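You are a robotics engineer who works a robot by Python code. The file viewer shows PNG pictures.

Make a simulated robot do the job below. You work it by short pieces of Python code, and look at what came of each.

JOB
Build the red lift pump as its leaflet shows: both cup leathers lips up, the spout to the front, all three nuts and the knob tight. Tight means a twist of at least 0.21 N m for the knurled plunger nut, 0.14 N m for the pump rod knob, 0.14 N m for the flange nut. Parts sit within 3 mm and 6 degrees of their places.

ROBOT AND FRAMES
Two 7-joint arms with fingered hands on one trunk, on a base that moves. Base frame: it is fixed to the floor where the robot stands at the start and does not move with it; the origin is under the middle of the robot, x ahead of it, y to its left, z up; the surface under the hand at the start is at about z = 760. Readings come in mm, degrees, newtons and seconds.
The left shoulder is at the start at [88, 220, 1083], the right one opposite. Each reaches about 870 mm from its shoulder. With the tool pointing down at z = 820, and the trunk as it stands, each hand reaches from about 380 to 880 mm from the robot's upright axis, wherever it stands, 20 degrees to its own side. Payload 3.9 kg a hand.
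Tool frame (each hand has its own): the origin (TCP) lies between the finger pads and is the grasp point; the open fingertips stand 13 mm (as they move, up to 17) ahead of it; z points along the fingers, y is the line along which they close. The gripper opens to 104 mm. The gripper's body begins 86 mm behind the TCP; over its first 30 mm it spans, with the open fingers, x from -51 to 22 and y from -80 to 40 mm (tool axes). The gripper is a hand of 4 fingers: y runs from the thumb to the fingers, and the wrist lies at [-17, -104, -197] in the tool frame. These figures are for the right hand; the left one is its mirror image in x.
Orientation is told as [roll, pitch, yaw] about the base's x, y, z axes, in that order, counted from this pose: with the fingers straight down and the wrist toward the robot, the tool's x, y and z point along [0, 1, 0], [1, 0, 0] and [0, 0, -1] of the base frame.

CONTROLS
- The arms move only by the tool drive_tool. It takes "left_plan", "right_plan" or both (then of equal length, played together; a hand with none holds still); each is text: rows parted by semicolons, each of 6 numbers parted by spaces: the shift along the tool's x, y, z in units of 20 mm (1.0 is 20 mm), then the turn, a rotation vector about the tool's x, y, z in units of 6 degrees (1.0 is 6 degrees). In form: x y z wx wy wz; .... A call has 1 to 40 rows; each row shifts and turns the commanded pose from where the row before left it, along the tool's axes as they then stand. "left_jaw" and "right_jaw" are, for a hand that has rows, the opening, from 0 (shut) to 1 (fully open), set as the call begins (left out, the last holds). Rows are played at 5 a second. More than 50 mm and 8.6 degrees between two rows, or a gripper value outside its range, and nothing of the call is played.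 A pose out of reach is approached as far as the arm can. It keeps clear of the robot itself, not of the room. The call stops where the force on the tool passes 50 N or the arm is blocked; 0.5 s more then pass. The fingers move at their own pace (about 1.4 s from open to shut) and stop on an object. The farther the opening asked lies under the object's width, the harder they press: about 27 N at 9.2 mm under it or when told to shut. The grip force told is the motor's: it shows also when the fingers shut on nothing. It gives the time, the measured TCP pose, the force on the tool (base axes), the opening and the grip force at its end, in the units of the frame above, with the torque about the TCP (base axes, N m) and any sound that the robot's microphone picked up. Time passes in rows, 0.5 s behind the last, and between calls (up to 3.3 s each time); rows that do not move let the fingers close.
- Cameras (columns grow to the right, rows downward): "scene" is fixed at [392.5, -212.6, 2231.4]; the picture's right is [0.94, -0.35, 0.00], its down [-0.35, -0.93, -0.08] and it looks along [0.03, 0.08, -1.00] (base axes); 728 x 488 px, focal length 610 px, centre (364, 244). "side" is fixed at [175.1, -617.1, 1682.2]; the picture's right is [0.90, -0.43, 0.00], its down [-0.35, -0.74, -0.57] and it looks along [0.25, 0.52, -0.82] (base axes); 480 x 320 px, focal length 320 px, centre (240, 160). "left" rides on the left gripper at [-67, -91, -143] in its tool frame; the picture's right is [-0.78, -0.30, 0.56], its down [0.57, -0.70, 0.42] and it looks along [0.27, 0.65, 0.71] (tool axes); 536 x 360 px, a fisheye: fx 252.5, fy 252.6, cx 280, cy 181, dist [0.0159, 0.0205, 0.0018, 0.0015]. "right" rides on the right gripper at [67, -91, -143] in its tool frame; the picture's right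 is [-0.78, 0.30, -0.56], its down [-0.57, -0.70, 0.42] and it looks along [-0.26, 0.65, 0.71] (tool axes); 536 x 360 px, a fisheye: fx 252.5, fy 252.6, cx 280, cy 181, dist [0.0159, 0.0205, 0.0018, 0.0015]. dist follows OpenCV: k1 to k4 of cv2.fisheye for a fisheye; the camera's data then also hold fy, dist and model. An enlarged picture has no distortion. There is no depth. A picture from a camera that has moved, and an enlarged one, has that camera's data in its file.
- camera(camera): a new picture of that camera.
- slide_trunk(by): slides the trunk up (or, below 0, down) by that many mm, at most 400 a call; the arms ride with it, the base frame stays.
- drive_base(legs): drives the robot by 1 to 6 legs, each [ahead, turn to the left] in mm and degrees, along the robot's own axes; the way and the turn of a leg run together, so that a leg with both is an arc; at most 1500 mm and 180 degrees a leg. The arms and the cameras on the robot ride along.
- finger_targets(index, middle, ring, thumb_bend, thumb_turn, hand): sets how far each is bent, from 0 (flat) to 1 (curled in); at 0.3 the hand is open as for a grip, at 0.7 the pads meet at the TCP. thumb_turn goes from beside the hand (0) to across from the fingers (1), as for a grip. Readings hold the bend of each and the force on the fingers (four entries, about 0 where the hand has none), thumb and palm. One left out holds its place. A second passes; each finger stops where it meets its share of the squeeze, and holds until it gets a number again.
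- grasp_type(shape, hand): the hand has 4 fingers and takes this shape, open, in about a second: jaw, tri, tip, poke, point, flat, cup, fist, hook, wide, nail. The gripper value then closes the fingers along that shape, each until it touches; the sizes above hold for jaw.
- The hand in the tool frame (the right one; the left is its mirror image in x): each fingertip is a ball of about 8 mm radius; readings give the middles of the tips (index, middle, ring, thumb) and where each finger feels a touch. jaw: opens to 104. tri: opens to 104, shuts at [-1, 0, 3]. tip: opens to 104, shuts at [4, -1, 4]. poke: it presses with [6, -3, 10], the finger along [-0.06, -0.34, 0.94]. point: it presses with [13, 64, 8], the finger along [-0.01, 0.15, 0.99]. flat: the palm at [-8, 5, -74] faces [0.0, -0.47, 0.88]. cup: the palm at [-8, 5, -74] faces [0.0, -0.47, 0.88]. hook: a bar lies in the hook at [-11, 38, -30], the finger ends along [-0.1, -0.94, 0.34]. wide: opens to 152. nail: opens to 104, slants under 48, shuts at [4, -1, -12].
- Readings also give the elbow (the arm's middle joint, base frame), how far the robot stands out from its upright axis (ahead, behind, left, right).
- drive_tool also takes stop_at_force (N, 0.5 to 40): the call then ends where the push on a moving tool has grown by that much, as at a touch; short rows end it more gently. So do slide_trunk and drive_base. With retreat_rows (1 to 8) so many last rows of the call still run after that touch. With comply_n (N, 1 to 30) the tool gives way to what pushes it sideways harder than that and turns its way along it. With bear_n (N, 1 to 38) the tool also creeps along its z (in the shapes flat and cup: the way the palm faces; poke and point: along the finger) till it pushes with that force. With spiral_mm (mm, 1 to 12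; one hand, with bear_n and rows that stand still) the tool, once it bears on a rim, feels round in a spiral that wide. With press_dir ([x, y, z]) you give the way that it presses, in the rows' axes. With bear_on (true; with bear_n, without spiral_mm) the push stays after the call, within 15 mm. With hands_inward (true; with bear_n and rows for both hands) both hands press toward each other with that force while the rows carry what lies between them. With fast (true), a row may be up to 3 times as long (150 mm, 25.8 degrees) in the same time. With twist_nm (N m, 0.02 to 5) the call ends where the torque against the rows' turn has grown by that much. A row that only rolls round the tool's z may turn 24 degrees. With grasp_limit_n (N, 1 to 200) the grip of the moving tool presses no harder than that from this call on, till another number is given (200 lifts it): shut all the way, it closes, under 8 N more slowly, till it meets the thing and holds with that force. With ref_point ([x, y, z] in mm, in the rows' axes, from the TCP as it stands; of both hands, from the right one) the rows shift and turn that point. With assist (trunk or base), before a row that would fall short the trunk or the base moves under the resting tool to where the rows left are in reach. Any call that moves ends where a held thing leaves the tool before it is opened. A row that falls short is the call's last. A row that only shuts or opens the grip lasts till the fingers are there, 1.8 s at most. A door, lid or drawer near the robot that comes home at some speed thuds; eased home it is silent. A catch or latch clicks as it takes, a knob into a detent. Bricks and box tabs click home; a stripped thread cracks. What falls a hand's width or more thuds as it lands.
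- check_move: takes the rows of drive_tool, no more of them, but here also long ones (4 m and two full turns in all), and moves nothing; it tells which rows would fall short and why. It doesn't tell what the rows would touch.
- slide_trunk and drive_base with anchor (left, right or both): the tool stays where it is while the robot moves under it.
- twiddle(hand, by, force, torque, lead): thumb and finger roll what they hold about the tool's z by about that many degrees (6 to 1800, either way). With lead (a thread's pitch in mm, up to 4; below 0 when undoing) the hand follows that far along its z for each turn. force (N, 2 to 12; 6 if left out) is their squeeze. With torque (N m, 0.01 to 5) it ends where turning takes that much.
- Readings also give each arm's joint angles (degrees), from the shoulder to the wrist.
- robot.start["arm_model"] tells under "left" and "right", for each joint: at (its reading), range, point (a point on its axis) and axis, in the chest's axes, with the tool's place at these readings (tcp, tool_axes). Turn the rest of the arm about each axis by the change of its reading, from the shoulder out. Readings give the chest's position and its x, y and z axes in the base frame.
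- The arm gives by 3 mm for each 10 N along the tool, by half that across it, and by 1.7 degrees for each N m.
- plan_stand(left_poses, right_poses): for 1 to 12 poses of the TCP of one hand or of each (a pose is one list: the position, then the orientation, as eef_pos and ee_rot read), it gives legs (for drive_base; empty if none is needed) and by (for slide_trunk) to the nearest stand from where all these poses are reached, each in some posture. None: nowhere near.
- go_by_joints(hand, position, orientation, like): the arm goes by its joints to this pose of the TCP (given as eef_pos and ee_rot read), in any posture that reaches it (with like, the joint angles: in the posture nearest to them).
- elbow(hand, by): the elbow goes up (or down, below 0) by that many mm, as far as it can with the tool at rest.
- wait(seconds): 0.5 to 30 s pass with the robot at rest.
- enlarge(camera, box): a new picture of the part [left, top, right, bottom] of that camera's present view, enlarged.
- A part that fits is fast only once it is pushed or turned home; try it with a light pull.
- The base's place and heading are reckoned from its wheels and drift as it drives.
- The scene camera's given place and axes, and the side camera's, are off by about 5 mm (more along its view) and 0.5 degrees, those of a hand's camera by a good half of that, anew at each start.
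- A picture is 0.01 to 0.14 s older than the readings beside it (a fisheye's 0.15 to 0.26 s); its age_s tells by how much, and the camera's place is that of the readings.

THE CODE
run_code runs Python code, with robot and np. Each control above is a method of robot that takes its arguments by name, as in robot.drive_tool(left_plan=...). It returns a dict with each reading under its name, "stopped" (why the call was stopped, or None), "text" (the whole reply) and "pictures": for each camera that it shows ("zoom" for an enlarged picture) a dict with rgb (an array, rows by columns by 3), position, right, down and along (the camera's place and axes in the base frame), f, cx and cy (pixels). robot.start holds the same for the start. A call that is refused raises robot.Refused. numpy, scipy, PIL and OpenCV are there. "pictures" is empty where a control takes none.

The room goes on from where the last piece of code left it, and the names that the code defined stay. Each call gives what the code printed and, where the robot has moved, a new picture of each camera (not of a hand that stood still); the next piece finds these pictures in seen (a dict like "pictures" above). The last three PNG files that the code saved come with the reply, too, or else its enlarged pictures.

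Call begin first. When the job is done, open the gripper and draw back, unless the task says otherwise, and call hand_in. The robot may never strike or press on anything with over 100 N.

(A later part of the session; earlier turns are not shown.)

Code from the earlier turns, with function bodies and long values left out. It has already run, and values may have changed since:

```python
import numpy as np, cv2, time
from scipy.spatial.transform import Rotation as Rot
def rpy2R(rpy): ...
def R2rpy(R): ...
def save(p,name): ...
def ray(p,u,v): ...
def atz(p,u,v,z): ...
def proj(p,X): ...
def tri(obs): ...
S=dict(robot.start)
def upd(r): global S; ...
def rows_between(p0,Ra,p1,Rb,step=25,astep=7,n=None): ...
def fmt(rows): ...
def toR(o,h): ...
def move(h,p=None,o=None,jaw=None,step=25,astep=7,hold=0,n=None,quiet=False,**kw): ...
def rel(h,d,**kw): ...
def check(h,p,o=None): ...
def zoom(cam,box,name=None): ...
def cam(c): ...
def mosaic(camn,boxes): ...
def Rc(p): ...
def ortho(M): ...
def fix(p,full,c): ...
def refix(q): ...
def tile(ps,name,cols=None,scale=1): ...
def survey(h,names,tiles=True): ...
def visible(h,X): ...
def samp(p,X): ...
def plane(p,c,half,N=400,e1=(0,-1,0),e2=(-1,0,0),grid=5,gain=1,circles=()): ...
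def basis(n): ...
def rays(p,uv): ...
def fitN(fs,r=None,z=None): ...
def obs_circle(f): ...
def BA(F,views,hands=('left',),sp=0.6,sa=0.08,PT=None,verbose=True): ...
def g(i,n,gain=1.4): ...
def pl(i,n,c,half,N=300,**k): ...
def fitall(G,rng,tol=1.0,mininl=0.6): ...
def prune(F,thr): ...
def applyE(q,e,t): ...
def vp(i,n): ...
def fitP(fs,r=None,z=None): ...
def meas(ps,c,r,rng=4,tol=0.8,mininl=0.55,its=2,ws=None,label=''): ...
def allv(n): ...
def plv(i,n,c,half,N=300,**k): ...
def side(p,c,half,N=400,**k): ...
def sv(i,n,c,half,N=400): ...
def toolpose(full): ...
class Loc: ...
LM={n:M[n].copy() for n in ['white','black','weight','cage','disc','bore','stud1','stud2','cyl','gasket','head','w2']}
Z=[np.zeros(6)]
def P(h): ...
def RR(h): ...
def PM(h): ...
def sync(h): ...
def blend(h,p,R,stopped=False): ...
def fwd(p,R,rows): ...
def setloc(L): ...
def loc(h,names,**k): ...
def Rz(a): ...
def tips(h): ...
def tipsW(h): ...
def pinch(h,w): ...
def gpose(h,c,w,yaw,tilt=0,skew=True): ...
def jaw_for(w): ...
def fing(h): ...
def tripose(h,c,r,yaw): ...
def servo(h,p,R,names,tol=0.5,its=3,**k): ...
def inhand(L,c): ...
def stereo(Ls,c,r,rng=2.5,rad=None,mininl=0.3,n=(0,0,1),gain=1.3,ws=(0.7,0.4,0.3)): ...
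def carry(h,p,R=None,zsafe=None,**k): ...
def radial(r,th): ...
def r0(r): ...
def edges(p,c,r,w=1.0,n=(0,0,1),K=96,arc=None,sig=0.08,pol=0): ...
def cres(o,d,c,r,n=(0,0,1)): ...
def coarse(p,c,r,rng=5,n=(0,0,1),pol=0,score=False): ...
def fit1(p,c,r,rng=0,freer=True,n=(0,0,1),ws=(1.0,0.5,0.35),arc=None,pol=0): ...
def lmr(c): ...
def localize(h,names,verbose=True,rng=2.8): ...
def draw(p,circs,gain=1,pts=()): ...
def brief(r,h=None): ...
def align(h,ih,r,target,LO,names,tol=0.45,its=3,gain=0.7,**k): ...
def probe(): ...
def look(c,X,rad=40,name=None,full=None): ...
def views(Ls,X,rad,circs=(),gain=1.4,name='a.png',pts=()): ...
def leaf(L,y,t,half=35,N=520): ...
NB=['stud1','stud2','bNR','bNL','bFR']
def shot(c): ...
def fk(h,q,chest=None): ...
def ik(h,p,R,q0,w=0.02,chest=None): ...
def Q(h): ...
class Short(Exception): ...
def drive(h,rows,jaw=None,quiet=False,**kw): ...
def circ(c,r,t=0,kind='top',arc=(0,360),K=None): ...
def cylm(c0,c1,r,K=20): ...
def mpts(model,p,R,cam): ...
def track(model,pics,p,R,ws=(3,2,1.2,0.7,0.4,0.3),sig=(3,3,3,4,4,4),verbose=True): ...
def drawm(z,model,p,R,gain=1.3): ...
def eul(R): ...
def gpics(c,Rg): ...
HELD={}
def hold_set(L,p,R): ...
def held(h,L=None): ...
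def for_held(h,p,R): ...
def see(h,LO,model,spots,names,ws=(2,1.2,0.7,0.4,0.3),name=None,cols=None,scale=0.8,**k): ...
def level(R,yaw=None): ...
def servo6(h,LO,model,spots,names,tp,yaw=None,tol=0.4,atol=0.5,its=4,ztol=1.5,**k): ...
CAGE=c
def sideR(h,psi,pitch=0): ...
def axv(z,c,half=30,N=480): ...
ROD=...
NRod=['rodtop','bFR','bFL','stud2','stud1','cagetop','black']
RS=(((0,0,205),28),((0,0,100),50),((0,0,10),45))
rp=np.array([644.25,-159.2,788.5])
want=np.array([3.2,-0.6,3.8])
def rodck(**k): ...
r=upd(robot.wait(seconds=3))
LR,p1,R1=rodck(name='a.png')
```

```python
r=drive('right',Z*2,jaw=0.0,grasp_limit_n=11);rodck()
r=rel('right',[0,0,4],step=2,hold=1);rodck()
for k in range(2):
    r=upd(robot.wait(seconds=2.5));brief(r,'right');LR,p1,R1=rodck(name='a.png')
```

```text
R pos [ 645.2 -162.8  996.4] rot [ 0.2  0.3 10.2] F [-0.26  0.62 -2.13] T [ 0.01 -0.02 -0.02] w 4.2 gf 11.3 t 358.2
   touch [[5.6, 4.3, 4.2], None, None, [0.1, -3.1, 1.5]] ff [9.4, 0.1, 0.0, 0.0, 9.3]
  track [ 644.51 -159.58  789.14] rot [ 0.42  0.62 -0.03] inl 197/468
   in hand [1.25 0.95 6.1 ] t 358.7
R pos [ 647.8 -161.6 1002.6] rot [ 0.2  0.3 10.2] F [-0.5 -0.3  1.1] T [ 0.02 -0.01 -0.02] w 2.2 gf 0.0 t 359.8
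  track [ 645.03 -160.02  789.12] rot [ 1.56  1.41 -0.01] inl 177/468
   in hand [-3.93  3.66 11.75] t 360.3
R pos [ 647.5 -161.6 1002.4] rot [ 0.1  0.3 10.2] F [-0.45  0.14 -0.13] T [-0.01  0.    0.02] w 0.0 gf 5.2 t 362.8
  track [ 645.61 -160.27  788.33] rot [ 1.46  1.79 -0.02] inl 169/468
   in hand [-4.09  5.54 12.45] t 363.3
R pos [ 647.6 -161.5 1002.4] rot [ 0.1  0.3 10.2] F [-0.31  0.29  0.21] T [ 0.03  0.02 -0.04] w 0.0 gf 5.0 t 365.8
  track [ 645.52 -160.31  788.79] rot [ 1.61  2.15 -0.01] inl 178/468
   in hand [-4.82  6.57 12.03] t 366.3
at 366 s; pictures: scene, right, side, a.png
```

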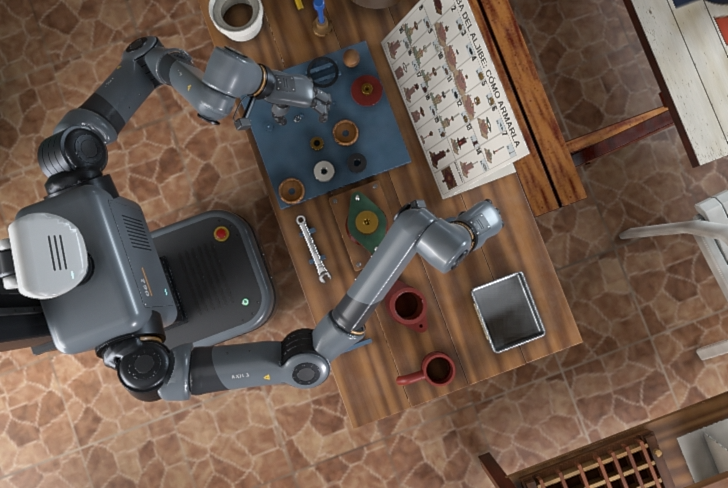

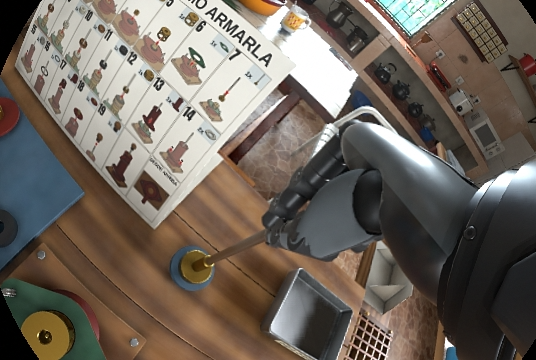

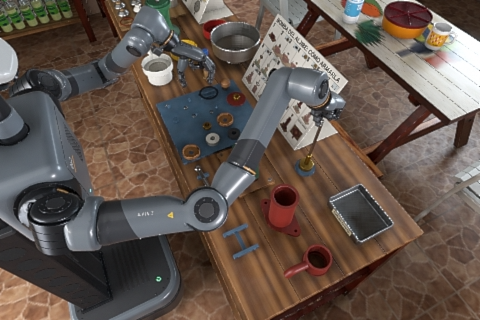

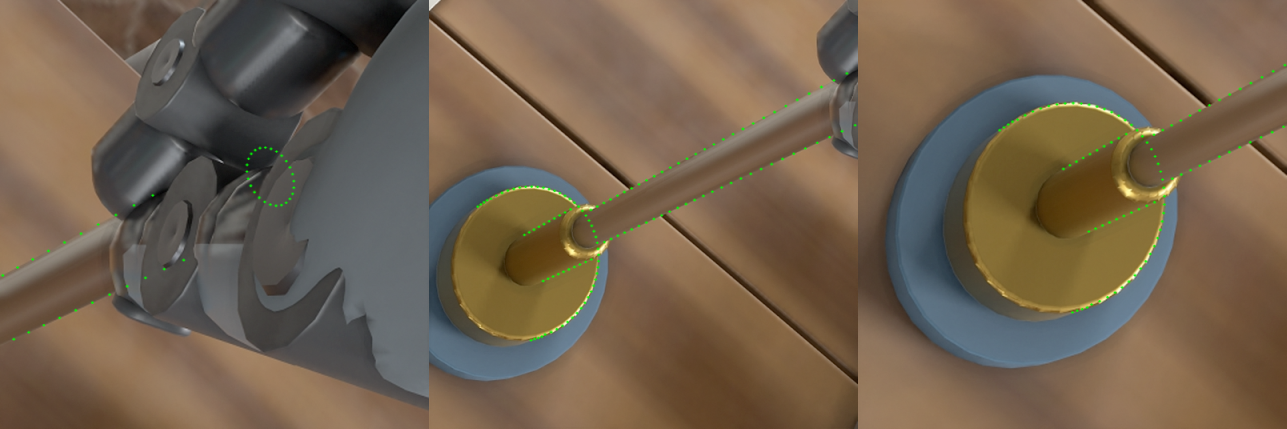

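```python
r=rel('right',[-8,6,0],step=1.5,hold=2)
r=drive('right',Z*2,jaw=0.4)
r=rel('right',[0,0,45],step=8,hold=1)
LR=loc('right',NRod[1:]);hold_set(LR,rp,np.eye(3))
LR,p1,R1=see('right',None,ROD,RS,NRod[1:],name='a.png',sig=(2,2,0.3,0.5,0.5,0.01))
rp=np.r_[p1[:2],788.5]
lib16=r'''
def segd(a,b,f,n=14): return min(f(a+(b-a)*t) for t in np.linspace(0,1,n))
def dcyl(c,r,z0,z1): return lambda X:np.hypot(max(np.hypot(X[0]-c[0],X[1]-c[1])-r,0),max(z0-X[2],X[2]-z1,0))
def dleaf(X):
    a=np.array([657,765.]);b=np.array([792,1042.]);q=np.array([X[0],X[2]]);t=np.clip((q-a)@(b-a)/((b-a)@(b-a)),0,1);d=np.linalg.norm(q-a-t*(b-a))
    if (q-a)@np.array([277,-135.])>0 and X[2]<1042: d=0
    return np.hypot(d,max(-68-X[1],X[1]-380,0))
def dtable(X): return np.hypot(max(265-X[0],-525-X[1],0),max(X[2]-770,0))
OBS={'cyl':dcyl((474.3,-283.4),40,760,898),'head':dcyl((493.4,-450.7),42,760,812),'leaflet':dleaf,'table':dtable,'pump':dcyl((455,-74),80,760,845),'bottle':dcyl((520,435),25,760,900)}
def caps(h,q):
    p,R,J=fk(h,q);s=1 if h=='right' else -1;T=lambda x,y,z:p+R@np.array([s*x,y,z])
    return {'upper':(J[1],J[3],58),'fore':(J[3],J[5],42),'wrist':(J[5],J[5],55),'neck':(J[5],T(-14,-70,-125),45),'palm':(T(-14,-70,-125),T(-14,15,-90),37),'cam':(T(67,-91,-143),T(40,-120,-180),25)}
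def clear(h,q,n=3):
    o=sorted([(round(segd(a,b,f)-r),k,m) for k,(a,b,r) in caps(h,q).items() for m,f in OBS.items()]);return o[:n]
def armgap():
    A=caps('left',Q('left'));B=caps('right',Q('right'));o=[]
    for k,(a,b,r) in A.items():
        for m,(c,d,s) in B.items():
            X=np.linspace(a,b,10);Y=np.linspace(c,d,10);o.append((round(np.linalg.norm(X[:,None]-Y[None],axis=2).min()-r-s),k,m))
    return sorted(o)[:2]
'''
open('/workdir/lib16.py','w').write(lib16); exec(lib16)
for yaw in(-50,-35,-20,0,40):
    p,R=gpose('right',[rp[0],rp[1],781],48,yaw,25);q,e=ik('right',p,R,Q('right'));print(yaw,q.round(0),round(e,1),fk('right',q)[2][3].round(0),clear('right',q))
```

```text
R pos [ 636.8 -156.7 1001.8] rot [ 0.1  0.3 10.2] F [-0.41  0.45  0.01] T [ 0.    0.01 -0.01] w 0.0 gf 4.9 t 368.4
R pos [ 637.  -156.6 1001.6] rot [ 0.1  0.3 10.2] F [-0.15  0.08 -0.15] T [ 0.    0.01 -0.03] w 42.8 gf 0.1 t 369.8
R pos [ 636.8 -156.8 1047. ] rot [ 0.1  0.4 10.2] F [-1.   0.5  0.6] T [-0.02 -0.05  0.04] w 42.8 gf 0.0 t 371.5
loc right [ 636.54 -157.15 1048.19] [ 0.06  0.41 10.19] corr [-0.69 -0.45  0.61] {'bFR': (0.07, 0.8), 'bFL': (0.12, 0.6), 'stud1': (0.03, 0.9), 'cagetop': (0.08, 1.0), 'black': (0.06, 1.0)}
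  track [ 644.41 -159.46  788.42] rot [-0.   -0.06 -0.01] inl 220/465
-50 [ 48.  21. -38.  68.   8. -78. 106.] 0.0 [ 193. -276.  909.] [(16, 'neck', 'pump'), (24, 'palm', 'pump'), (50, 'palm', 'table')]
-35 [ 45.  24. -33.  71.  13. -70.  89.] 0.0 [ 183. -292.  901.] [(26, 'neck', 'pump'), (32, 'fore', 'cyl'), (34, 'palm', 'pump')]
-20 [ 44.  26. -30.  72.  23. -63.  71.] 0.0 [ 180. -304.  904.] [(13, 'fore', 'cyl'), (21, 'wrist', 'cyl'), (24, 'neck', 'cyl')]
0 [ 48.  29. -29.  66.  44. -58.  43.] 0.0 [ 191. -315.  925.] [(9, 'fore', 'cyl'), (12, 'wrist', 'cyl'), (14, 'neck', 'cyl')]
40 [ 73.  24. -38.  21.  91. -63. -25.] 14.9 [ 250. -252. 1028.] [(35, 'fore', 'cyl'), (46, 'wrist', 'cyl'), (47, 'neck', 'cyl')]
at 372 s; pictures: scene, right, side, a.png
```

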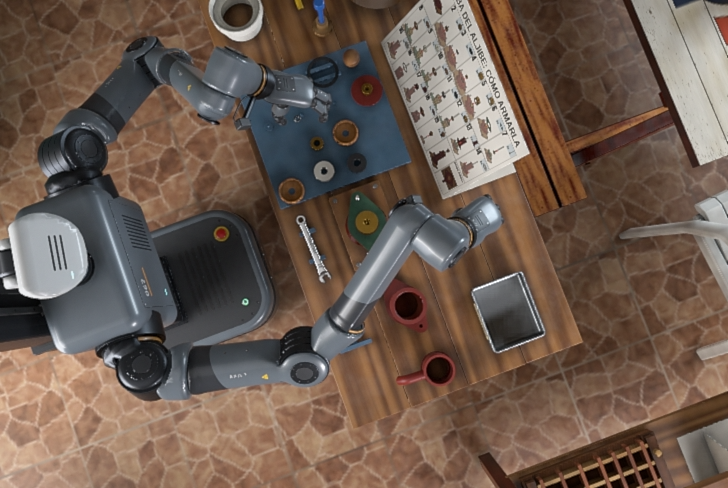

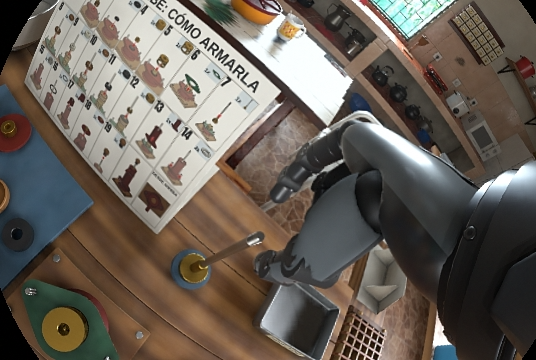

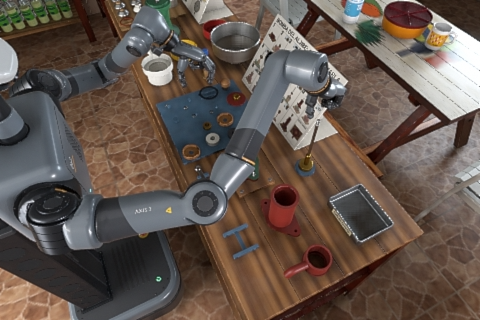

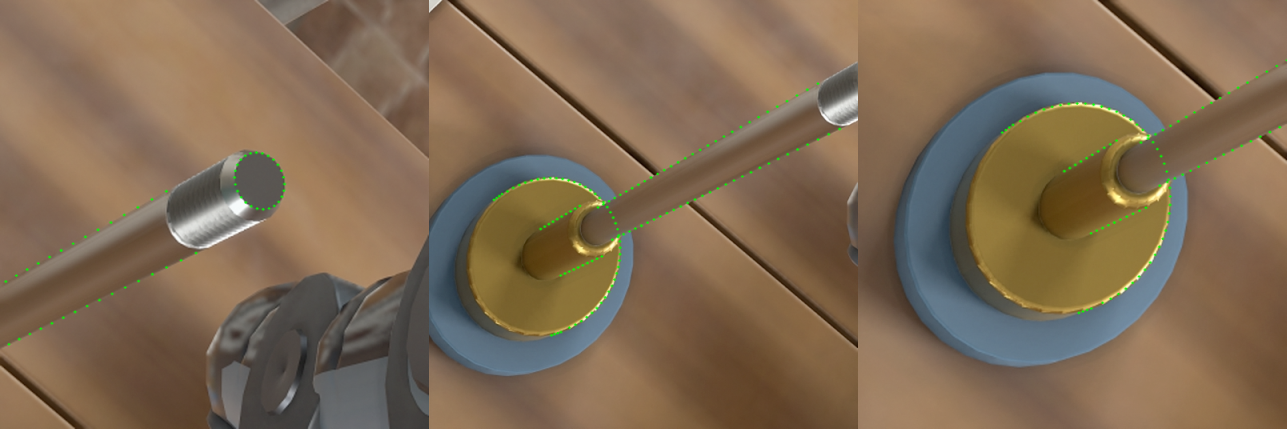

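```python
LM['rodtop']=np.r_[rp[:2],1005.3,3.9];LM['roddisc']=np.r_[rp,22.4]
p,R=gpose('right',[rp[0],rp[1],783],48,-36,28)
print(check('right',p+[0,0,265],R).split('\n')[0])
move('right',p+[0,0,265],R,jaw=0.64,astep=6,hold=1)
print(Q('right'),S['right_elbow'],clear('right',Q('right')))
print(check('right',p,R).split('\n')[0])
LR=loc('right',NRod+['roddisc'])
move('right',p+[0,0,160],R,step=8,stop_at_force=2.5,hold=1)
print(Q('right'),S['right_elbow'],clear('right',Q('right')))
LR=loc('right',NRod+['roddisc'])
views([LR],np.r_[rp[:2],985],70,pts=[np.r_[rp[:2],z] for z in range(940,1060,10)])
```

```text
every row is in reach
R pos [ 642.7 -162.5 1047.7] rot [ 28.1   3.4 -44.8] F [-0.6  0.4 -0.2] T [ 0.01 -0.04  0.  ] w 65.9 gf 0.0 t 374.8
[ 67.6  32.  -28.2  76.9  29.4 -92.   86.9] [235.3, -301.1, 1026.6] [(178, 'fore', 'cyl'), (178, 'upper', 'cyl'), (199, 'upper', 'table')]
every row is in reach
loc right [ 641.23 -164.43 1047.48] [ 28.05   3.46 -44.73] corr [-0.4  -0.65 -0.17] {'rodtop': (0.06, 0.8)}
R pos [ 641.5 -161.3  944.6] rot [ 28.1   3.5 -44.6] F [ 0.3 -0.6 -0.8] T [-0.01  0.    0.04] w 65.9 gf 0.1 t 379.8
[ 56.9  31.7 -31.6  80.7  25.1 -84.4  90.7] [214.9, -313.2, 966.7] [(125, 'fore', 'cyl'), (129, 'palm', 'cyl'), (136, 'neck', 'cyl')]
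loc right [ 640.76 -163.58  944.39] [ 28.     3.39 -44.75] corr [-0.86 -0.81 -0.55] {'rodtop': (0.05, 0.9)}
at 380 s; pictures: scene, right, side, a.png
```

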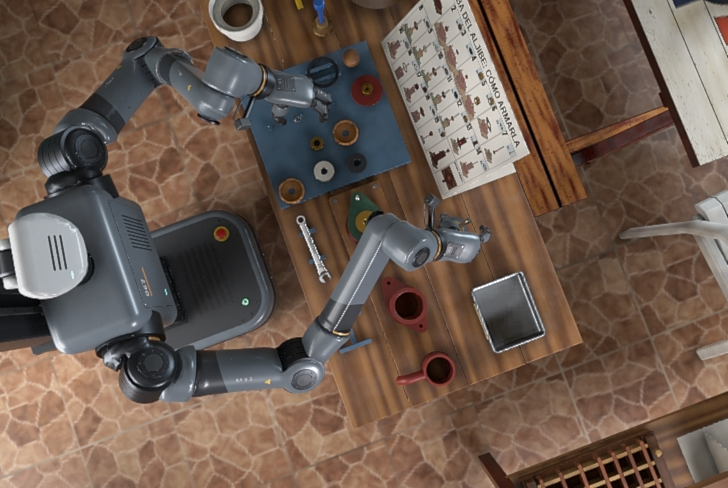

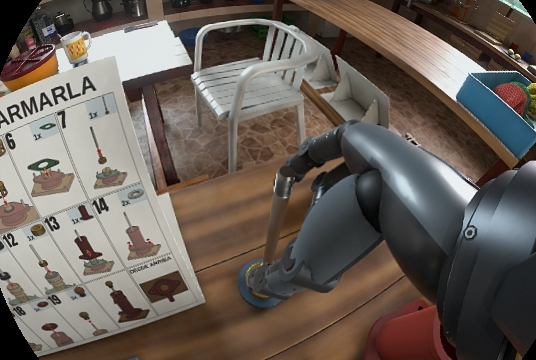

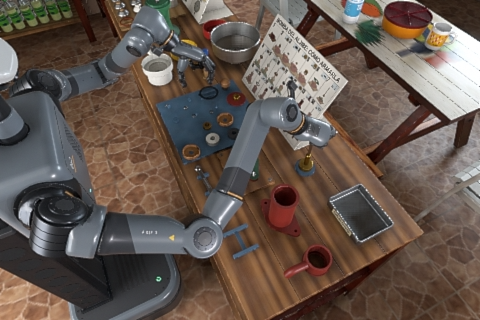

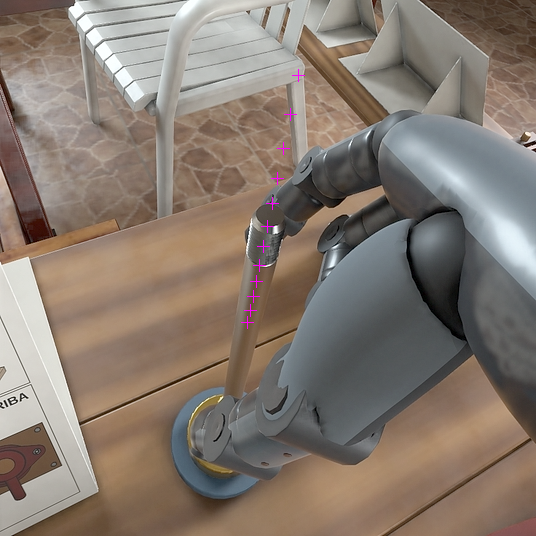

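```python
r=move('right',p+[0,0,70],R,step=8,stop_at_force=2.5,hold=1);print(S['right_elbow'],clear('right',Q('right')))
assert not r['stopped']
r=move('right',p+[0,0,25],R,step=8,stop_at_force=2.5,hold=1);print(S['right_elbow'],clear('right',Q('right')))
LL=loc('left',NB+['bFL','white','black','roddisc'])
def rodrel(LO=None,name=None):
    L=localize('right',[],verbose=False);L.p=L.t0
    zs=[z for z in [L.look(rp+[0,0,d],rad) for d,rad in((10,45),(70,45),(130,45))] if z is not None]
    p1,R1=track(ROD,zs,rp,np.eye(3),ws=(3,2,1.2,0.7,0.4,0.3),sig=(2,2,1.5,0.15,0.15,0.01))
    if name: tile([drawm(z,ROD,p1,R1) for z in zs]+([draw(LO.look(rp+[0,0,20],70),[],1.3)] if LO else []),name,4,0.75)
    L.p=L.p+(rp-p1);setloc(L);return L
LR=rodrel(LL,'a.png');print(p+[0,0,25]-LR.p)
```

```text
R pos [ 640.8 -164.5  854.9] rot [ 27.9   3.1 -44.4] F [0.1 0.8 0.4] T [0.02 0.02 0.03] w 65.9 gf 0.1 t 384.3
[194.7, -317.7, 930.0] [(68, 'neck', 'cyl'), (72, 'fore', 'cyl'), (72, 'palm', 'cyl')]
R pos [ 641.7 -165.9  809. ] rot [ 27.9   3.1 -44.4] F [ 0.8 -0.4  1.4] T [-0.03 -0.01  0.03] w 65.9 gf 0.0 t 386.5
[182.9, -315.2, 917.1] [(43, 'fore', 'cyl'), (45, 'neck', 'pump'), (48, 'neck', 'cyl')]
loc left [399.62 163.82 987.31] [ -9.86  -0.05 -10.  ] corr [ 0.8  -1.14 -0.52] {'stud1': (0.08, 0.7), 'stud2': (0.07, 0.9), 'bNR': (0.1, 0.5), 'bFR': (0.1, 0.5), 'white': (0.04, 0.9), 'black': (0.07, 1.0)}
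  track [ 645.84 -158.82  788.98] rot [ 0.09 -0.1  -0.  ] inl 214/474
[ 0.12  1.72 -0.8 ]
at 387 s; pictures: scene, right, side, a.png
```

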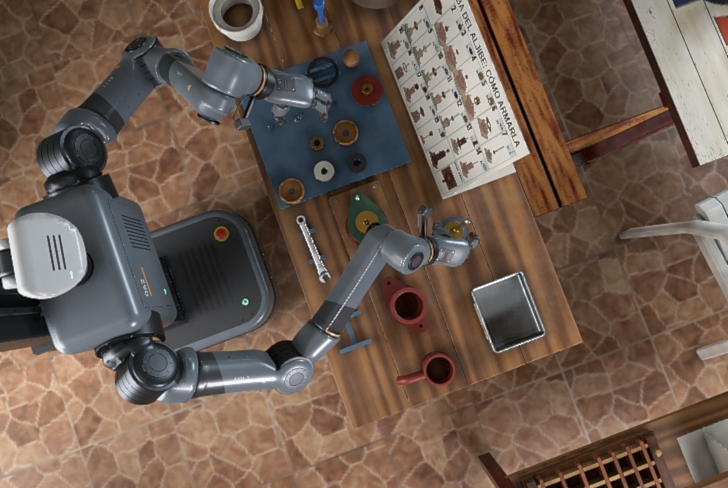

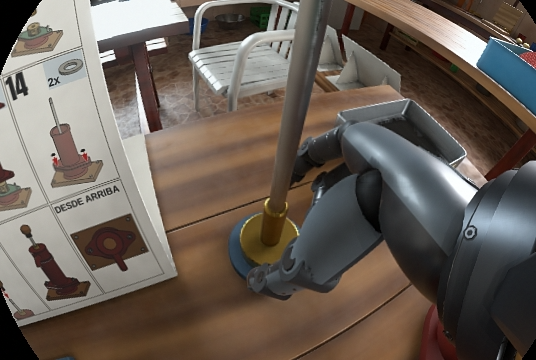

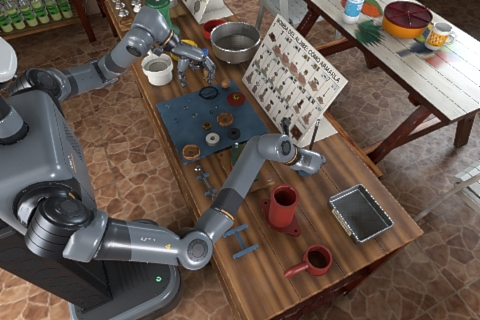

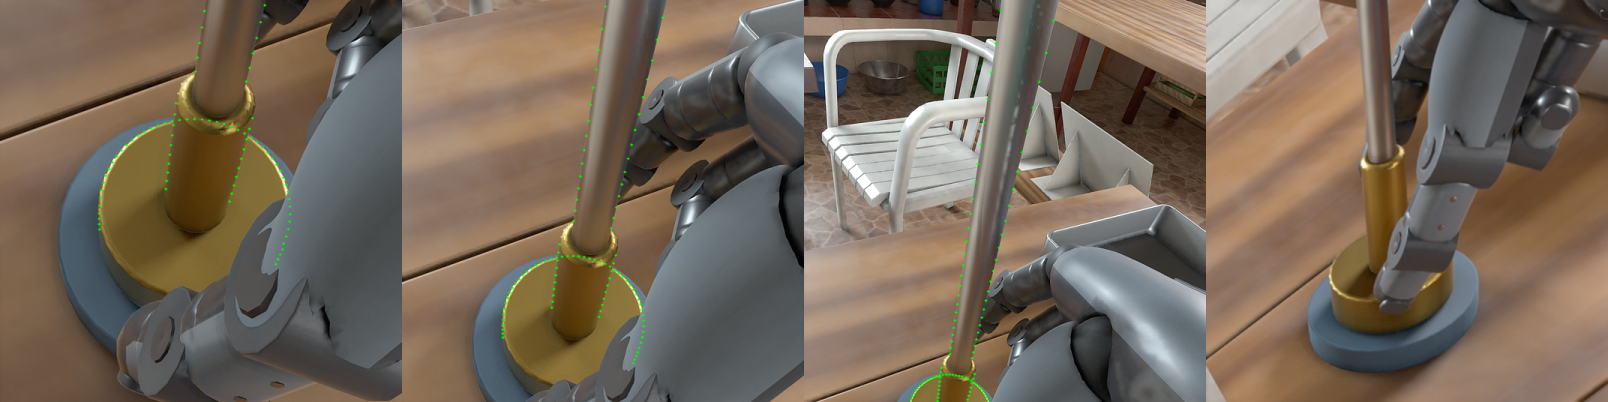

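```python
r=move('right',p+[0,0,1],R,step=4,stop_at_force=2.5,hold=1);print(clear('right',Q('right')))
for it in range(4):
    LR=rodrel();e=p-LR.p;print(e)
    if np.linalg.norm(e[:2])<0.7 and abs(e[2])<1.2: break
    r=rel('right',e*0.8,step=1.5,stop_at_force=2.5,hold=1,quiet=True)
r=drive('right',Z*2,jaw=0.0,grasp_limit_n=16);print(tips('right')[[0,3]])
LR=rodrel(LL,'a.png');print(inhand(LR,rp+[0,0,-5.5]),pinch('right',48)[0])
```

```text
R pos [ 642.6 -163.2  784.1] rot [ 27.9   3.1 -44.4] F [-0.5 -0.5 -0.5] T [0.03 0.01 0.01] w 65.9 gf 0.1 t 388.9
[(25, 'neck', 'pump'), (28, 'fore', 'cyl'), (33, 'palm', 'pump')]
  track [ 645.55 -158.89  789.25] rot [0.18 0.08 0.  ] inl 184/474
[-0.92 -0.45  0.58]
  track [ 644.33 -159.35  788.3 ] rot [0.06 0.06 0.  ] inl 192/474
[ 0.34  0.33 -0.41]
R pos [ 641.7 -163.5  784.3] rot [ 27.9   3.1 -44.5] F [0.24 0.23 0.32] T [ 0.02  0.01 -0.04] w 41.2 gf 15.6 t 392.7
   touch [[8.3, 22.3, 4.2], None, None, [-1.2, -23.9, 2.3]] ff [15.4, 0.1, 0.0, 0.0, 15.9]
[[  9.4  27.9   4.3]
 [ -0.9 -29.6   2.8]]
  track [ 645.52 -158.58  788.67] rot [ 0.   -0.01  0.  ] inl 192/474
[4.25 0.02 4.26] [ 4.88 -0.8   3.7 ]
at 393 s; pictures: scene, right, side, a.png
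```

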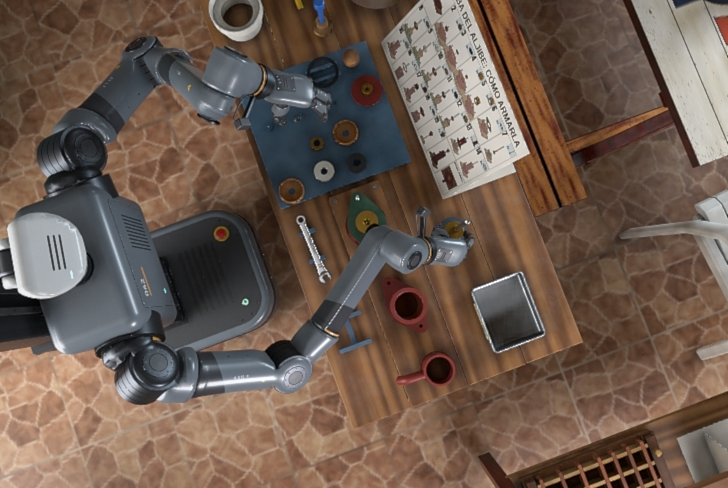

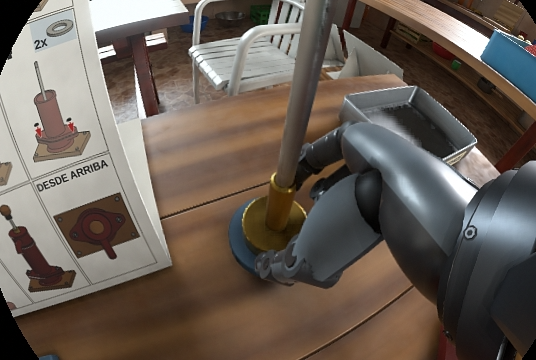

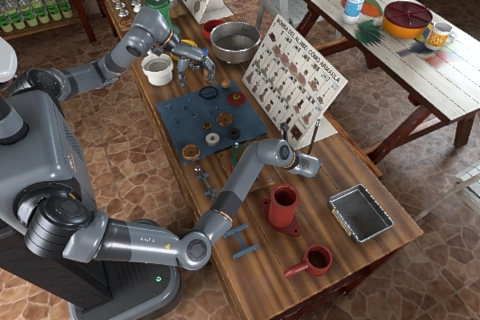

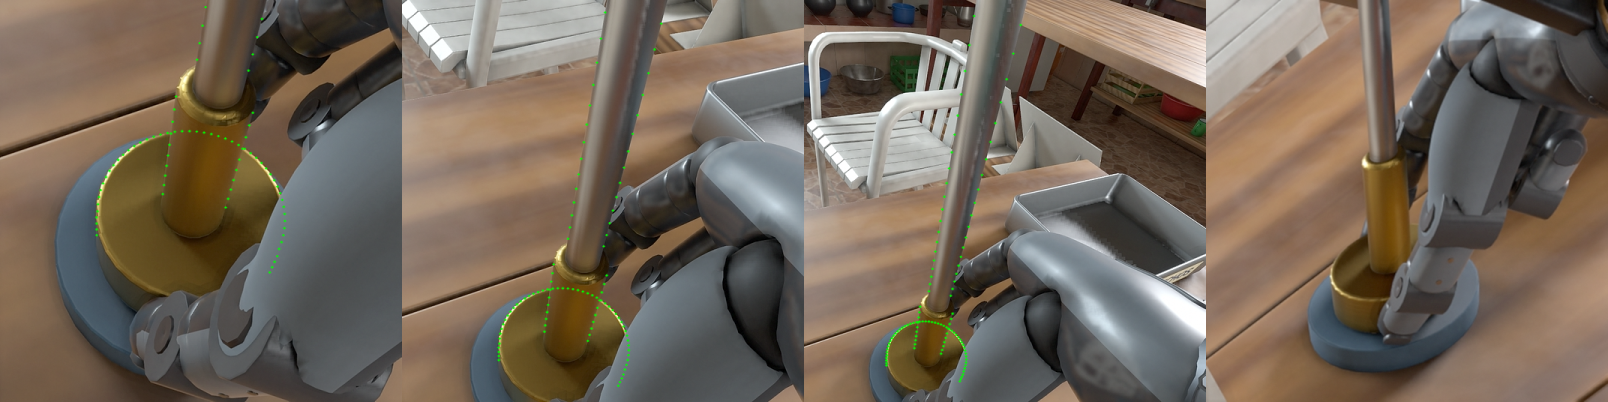

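```python
hold_set(LR,rp,np.eye(3))
RS2=(((0,0,10),45),((0,0,70),45),((0,0,130),45))
def rodck(LO=None,names=(),**k):
    L,p1,R1=see('right',LO,ROD,RS2,list(names),sig=(2,2,1.5,3,3,0.01),**k);print('   in hand',HELD['right'][0],'axis',HELD['right'][1][:,2]*57.3,'t',S['clock']);return L,p1,R1
rodck()
r=rel('right',[0,0,5],step=2,hold=1);rodck()
for k in range(2):
    r=upd(robot.wait(seconds=3));brief(r,'right');LR,p1,R1=rodck(name='a.png')
```

```text
track [ 645.3  -158.4   789.06] rot [0.08 0.09 0.  ] inl 190/474
   in hand [ 6.97 -0.59 -0.95] axis [ 26.74  -2.98 -50.59] t 393.2
R pos [ 641.  -163.5  787.2] rot [ 28.    3.1 -44.3] F [ 0.4  1.1 -5.3] T [-0.02  0.01 -0.01] w 39.8 gf 16.1 t 394.5
   touch [[9.3, 23.2, 3.9], None, None, [-0.7, -23.5, 2.5]] ff [15.0, 0.0, 0.0, 0.1, 15.0]
  track [ 645.55 -159.96  789.66] rot [-0.94 -2.2  -0.06] inl 159/471
   in hand [5.39 0.09 0.91] axis [ 25.77  -5.3  -50.9 ] t 395.0
R pos [ 640.9 -163.4  787.1] rot [ 27.9   3.1 -44.3] F [-0.11 -0.08 -4.56] T [-0.01  0.   -0.02] w 40.0 gf 16.0 t 398.0
   touch [[9.8, 23.3, 4.0], None, None, [0.7, -23.1, 3.8]] ff [15.7, 0.0, 0.1, 0.0, 15.7]
  track [ 647.14 -160.32  788.25] rot [ 0.21 -1.29 -0.08] inl 174/471
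   in hand [5.41 1.72 2.4 ] axis [ 25.65  -3.86 -51.09] t 398.5
R pos [ 640.9 -163.4  787.1] rot [ 27.9   3.1 -44.3] F [-0.07  0.11 -4.67] T [-0.01  0.01 -0.01] w 40.1 gf 15.8 t 401.5
   touch [[8.7, 22.6, 4.0], None, None, [0.1, -24.1, 3.1]] ff [16.0, 0.0, 0.0, 0.1, 16.0]
  track [ 647.16 -160.07  788.54] rot [ 0.66 -1.35 -0.09] inl 194/471
   in hand [5.77 1.47 2.28] axis [ 25.34  -3.59 -51.27] t 402.0
at 402 s; pictures: scene, right, side, a.png
```

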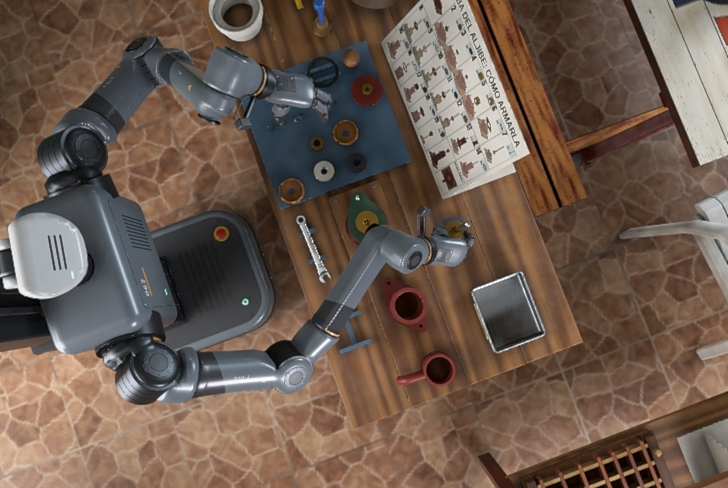

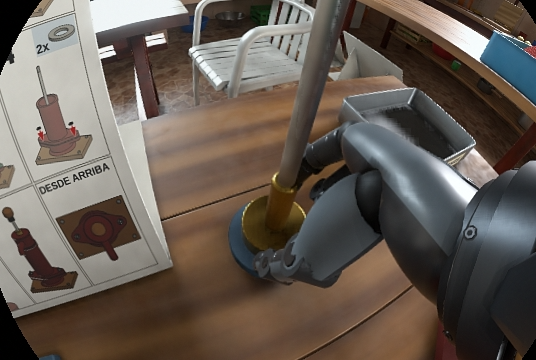

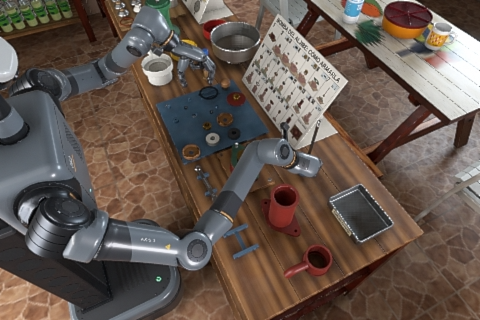

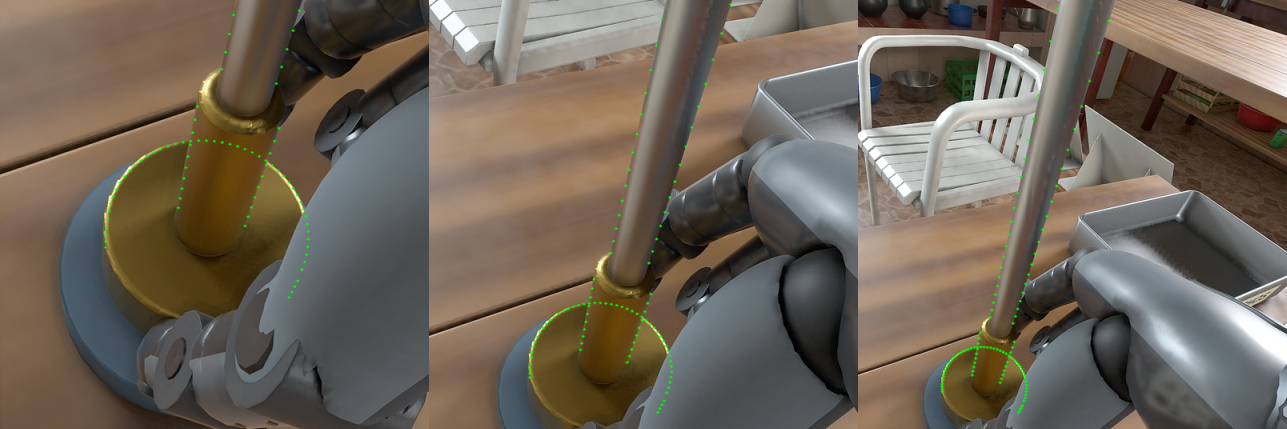

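```python
r=rel('right',[0,0,25],step=3,hold=1)
LR,p1,R1=rodck(LL,name='a.png')
views([LL],p1-[0,0,15],40,name='b.png')
```

```text
R pos [ 642.1 -165.1  814.6] rot [ 28.    3.1 -44.3] F [-0.4  0.2 -3.9] T [-0.05 -0.01  0.  ] w 40.1 gf 16.2 t 404.1
   touch [[8.2, 23.3, 3.6], None, None, [-0.1, -24.1, 2.6]] ff [15.9, 0.1, 0.0, 0.1, 16.0]
  track [ 647.75 -162.54  815.19] rot [ 0.9  -1.58 -0.11] inl 227/930
   in hand [5.76 1.4  2.2 ] axis [ 25.06  -3.66 -51.4 ] t 404.6
at 405 s; pictures: scene, right, side, a.png, b.png
```

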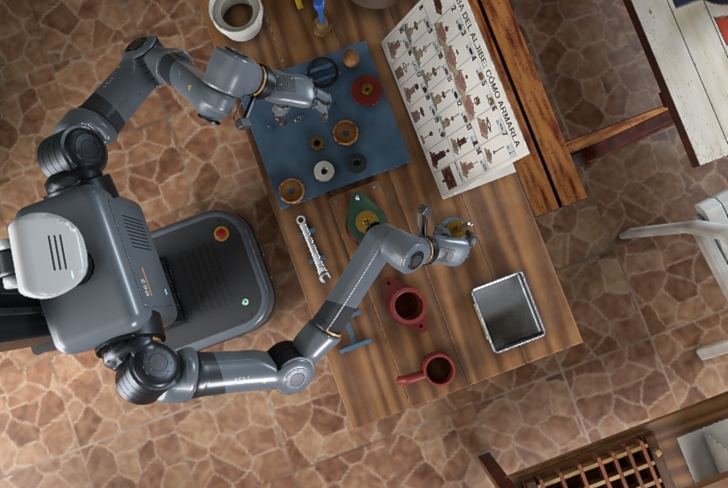

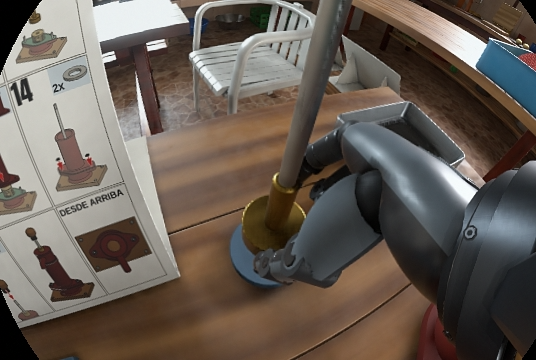

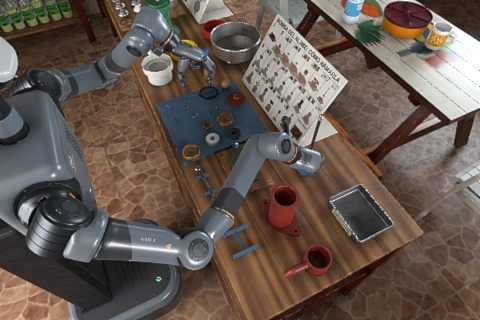

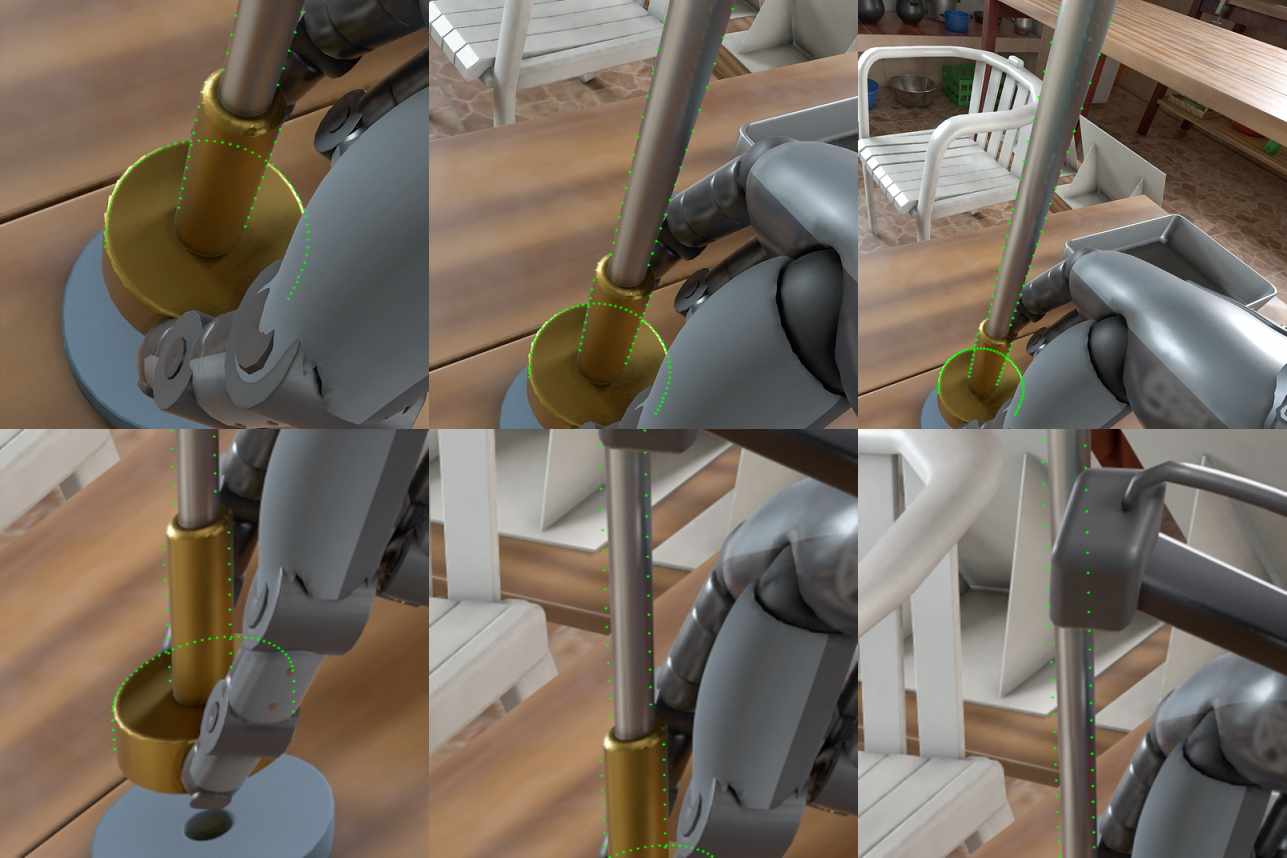

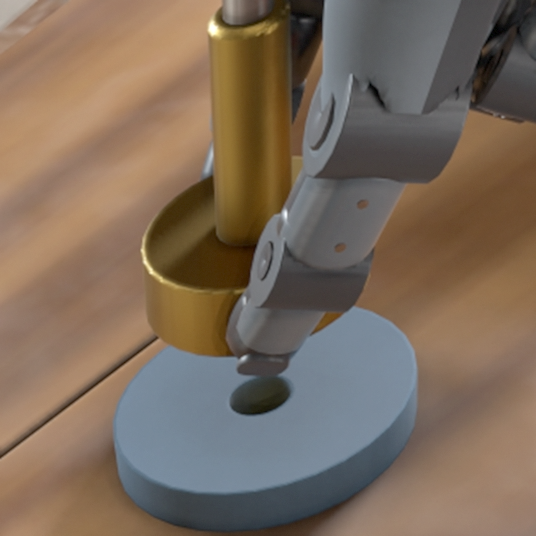

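```python
del LM['rodtop'],LM['roddisc']
r=rel('right',[0,0,75],step=6,quiet=True)
p1,R1=held('right');Rt=Rz(44)@RR('right');pt=np.r_[CAGE[:2],888]-Rt@HELD['right'][0]
print(check('right',pt,Rt).split('\n')[0])
r=move('right',pt,Rt,step=7,astep=3,hold=1);print(clear('right',Q('right')),armgap())
HELD['right']=(HELD['right'][0],HELD['right'][1])
NR=['bNL','bFL','stud1','white','black','bNR']
LR,p1,R1=rodck(LL,NR,name='a.png');print(LR.n)
```

```text
every row is in reach
R pos [452.5 -77.3 888.8] rot [27.7  3.3 -1.1] F [ 0.1  0.3 -3.9] T [-0.02  0.04 -0.01] w 40.4 gf 15.8 t 414.1
   touch [[8.5, 23.5, 3.6], None, None, [0.5, -24.4, 3.5]] ff [15.3, 0.0, 0.0, 0.1, 15.3]
[(79, 'palm', 'pump'), (92, 'palm', 'cyl'), (108, 'neck', 'pump')] [(198, 'cam', 'cam'), (216, 'palm', 'cam')]
  track [453.01 -71.8  890.29] rot [ 1.89 -0.75 43.25] inl 191/930
   in hand [ 6.35 -0.12  1.25] axis [ 24.92  -2.43 -51.54] t 414.6
['bFL', 'stud1', 'white', 'black', 'bNR']
at 415 s; pictures: scene, right, side, a.png
```

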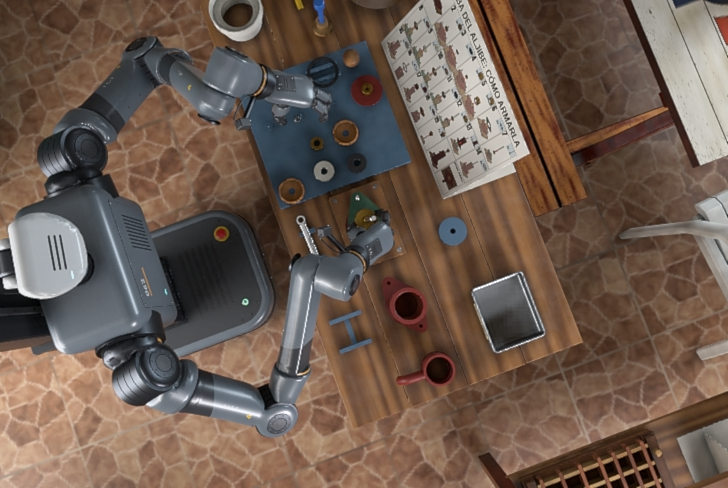

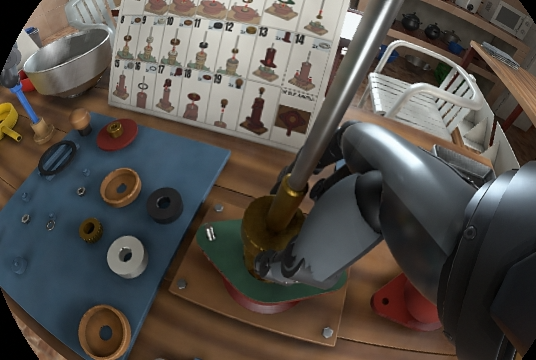

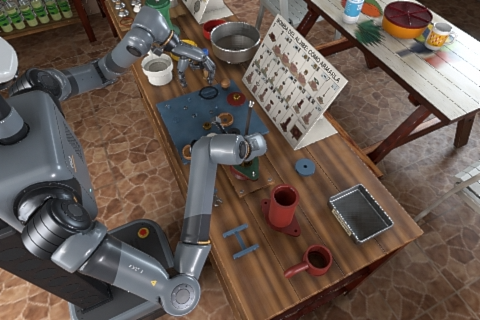

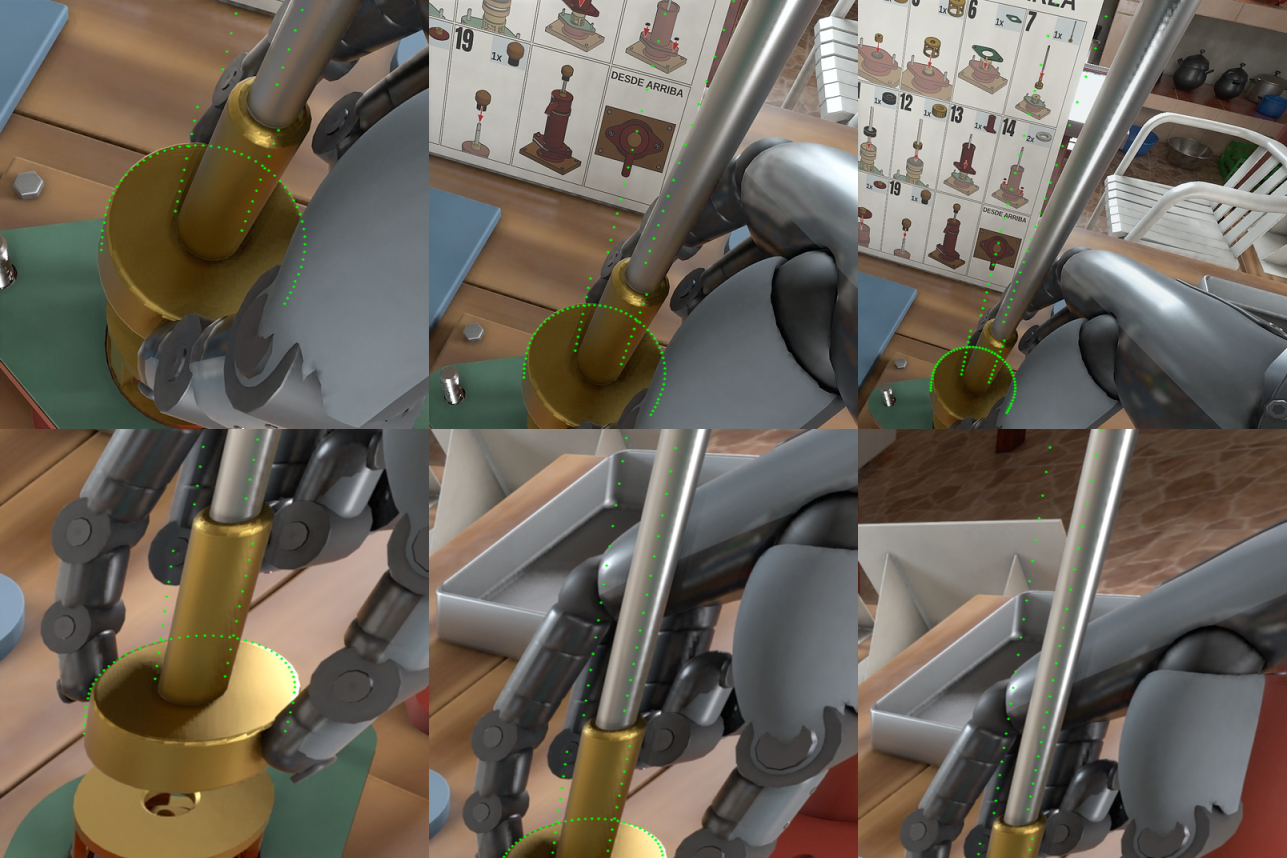

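```python
u=tipsW('right')[0]-tipsW('right')[3];u/=np.linalg.norm(u);print(u)
piv=p1+R1@[0,0,-5.5]
best=None
zs=[z for z in [X.look(p1+np.array(d)+[0,-0.18*d[2],0],rad) for X in(LR,LL) for d,rad in RS2] if z is not None]
for a in (9,11,13):
    Ra=Rot.from_rotvec(u*np.radians(a-1.9)).as_matrix()@R1
    p2,R2=track(ROD,zs,piv-Ra@[0,0,-5.5],Ra,ws=(4,3,2,1.2,0.7,0.4,0.3),sig=(2,2,1.5,3,3,0.01));print(R2[:,2])
    if a==11: best=(p2,R2)
p1,R1=best;hold_set(LR,p1,R1)
tile([drawm(z,ROD,p1,R1) for z in zs],'a.png',3,0.8)
```

```text
[ 0.99  0.14 -0.01]
  track [452.36 -72.67 891.76] rot [ 6.16 -3.94 43.04] inl 288/927
[ 0.02 -0.12  0.99]
  track [452.81 -73.27 891.72] rot [ 9.49 -4.4  42.75] inl 194/927
[ 0.06 -0.17  0.98]
  track [453.   -73.7  892.44] rot [12.59 -4.77 42.4 ] inl 192/930
[ 0.09 -0.22  0.97]
at 415 s; pictures: a.png
```

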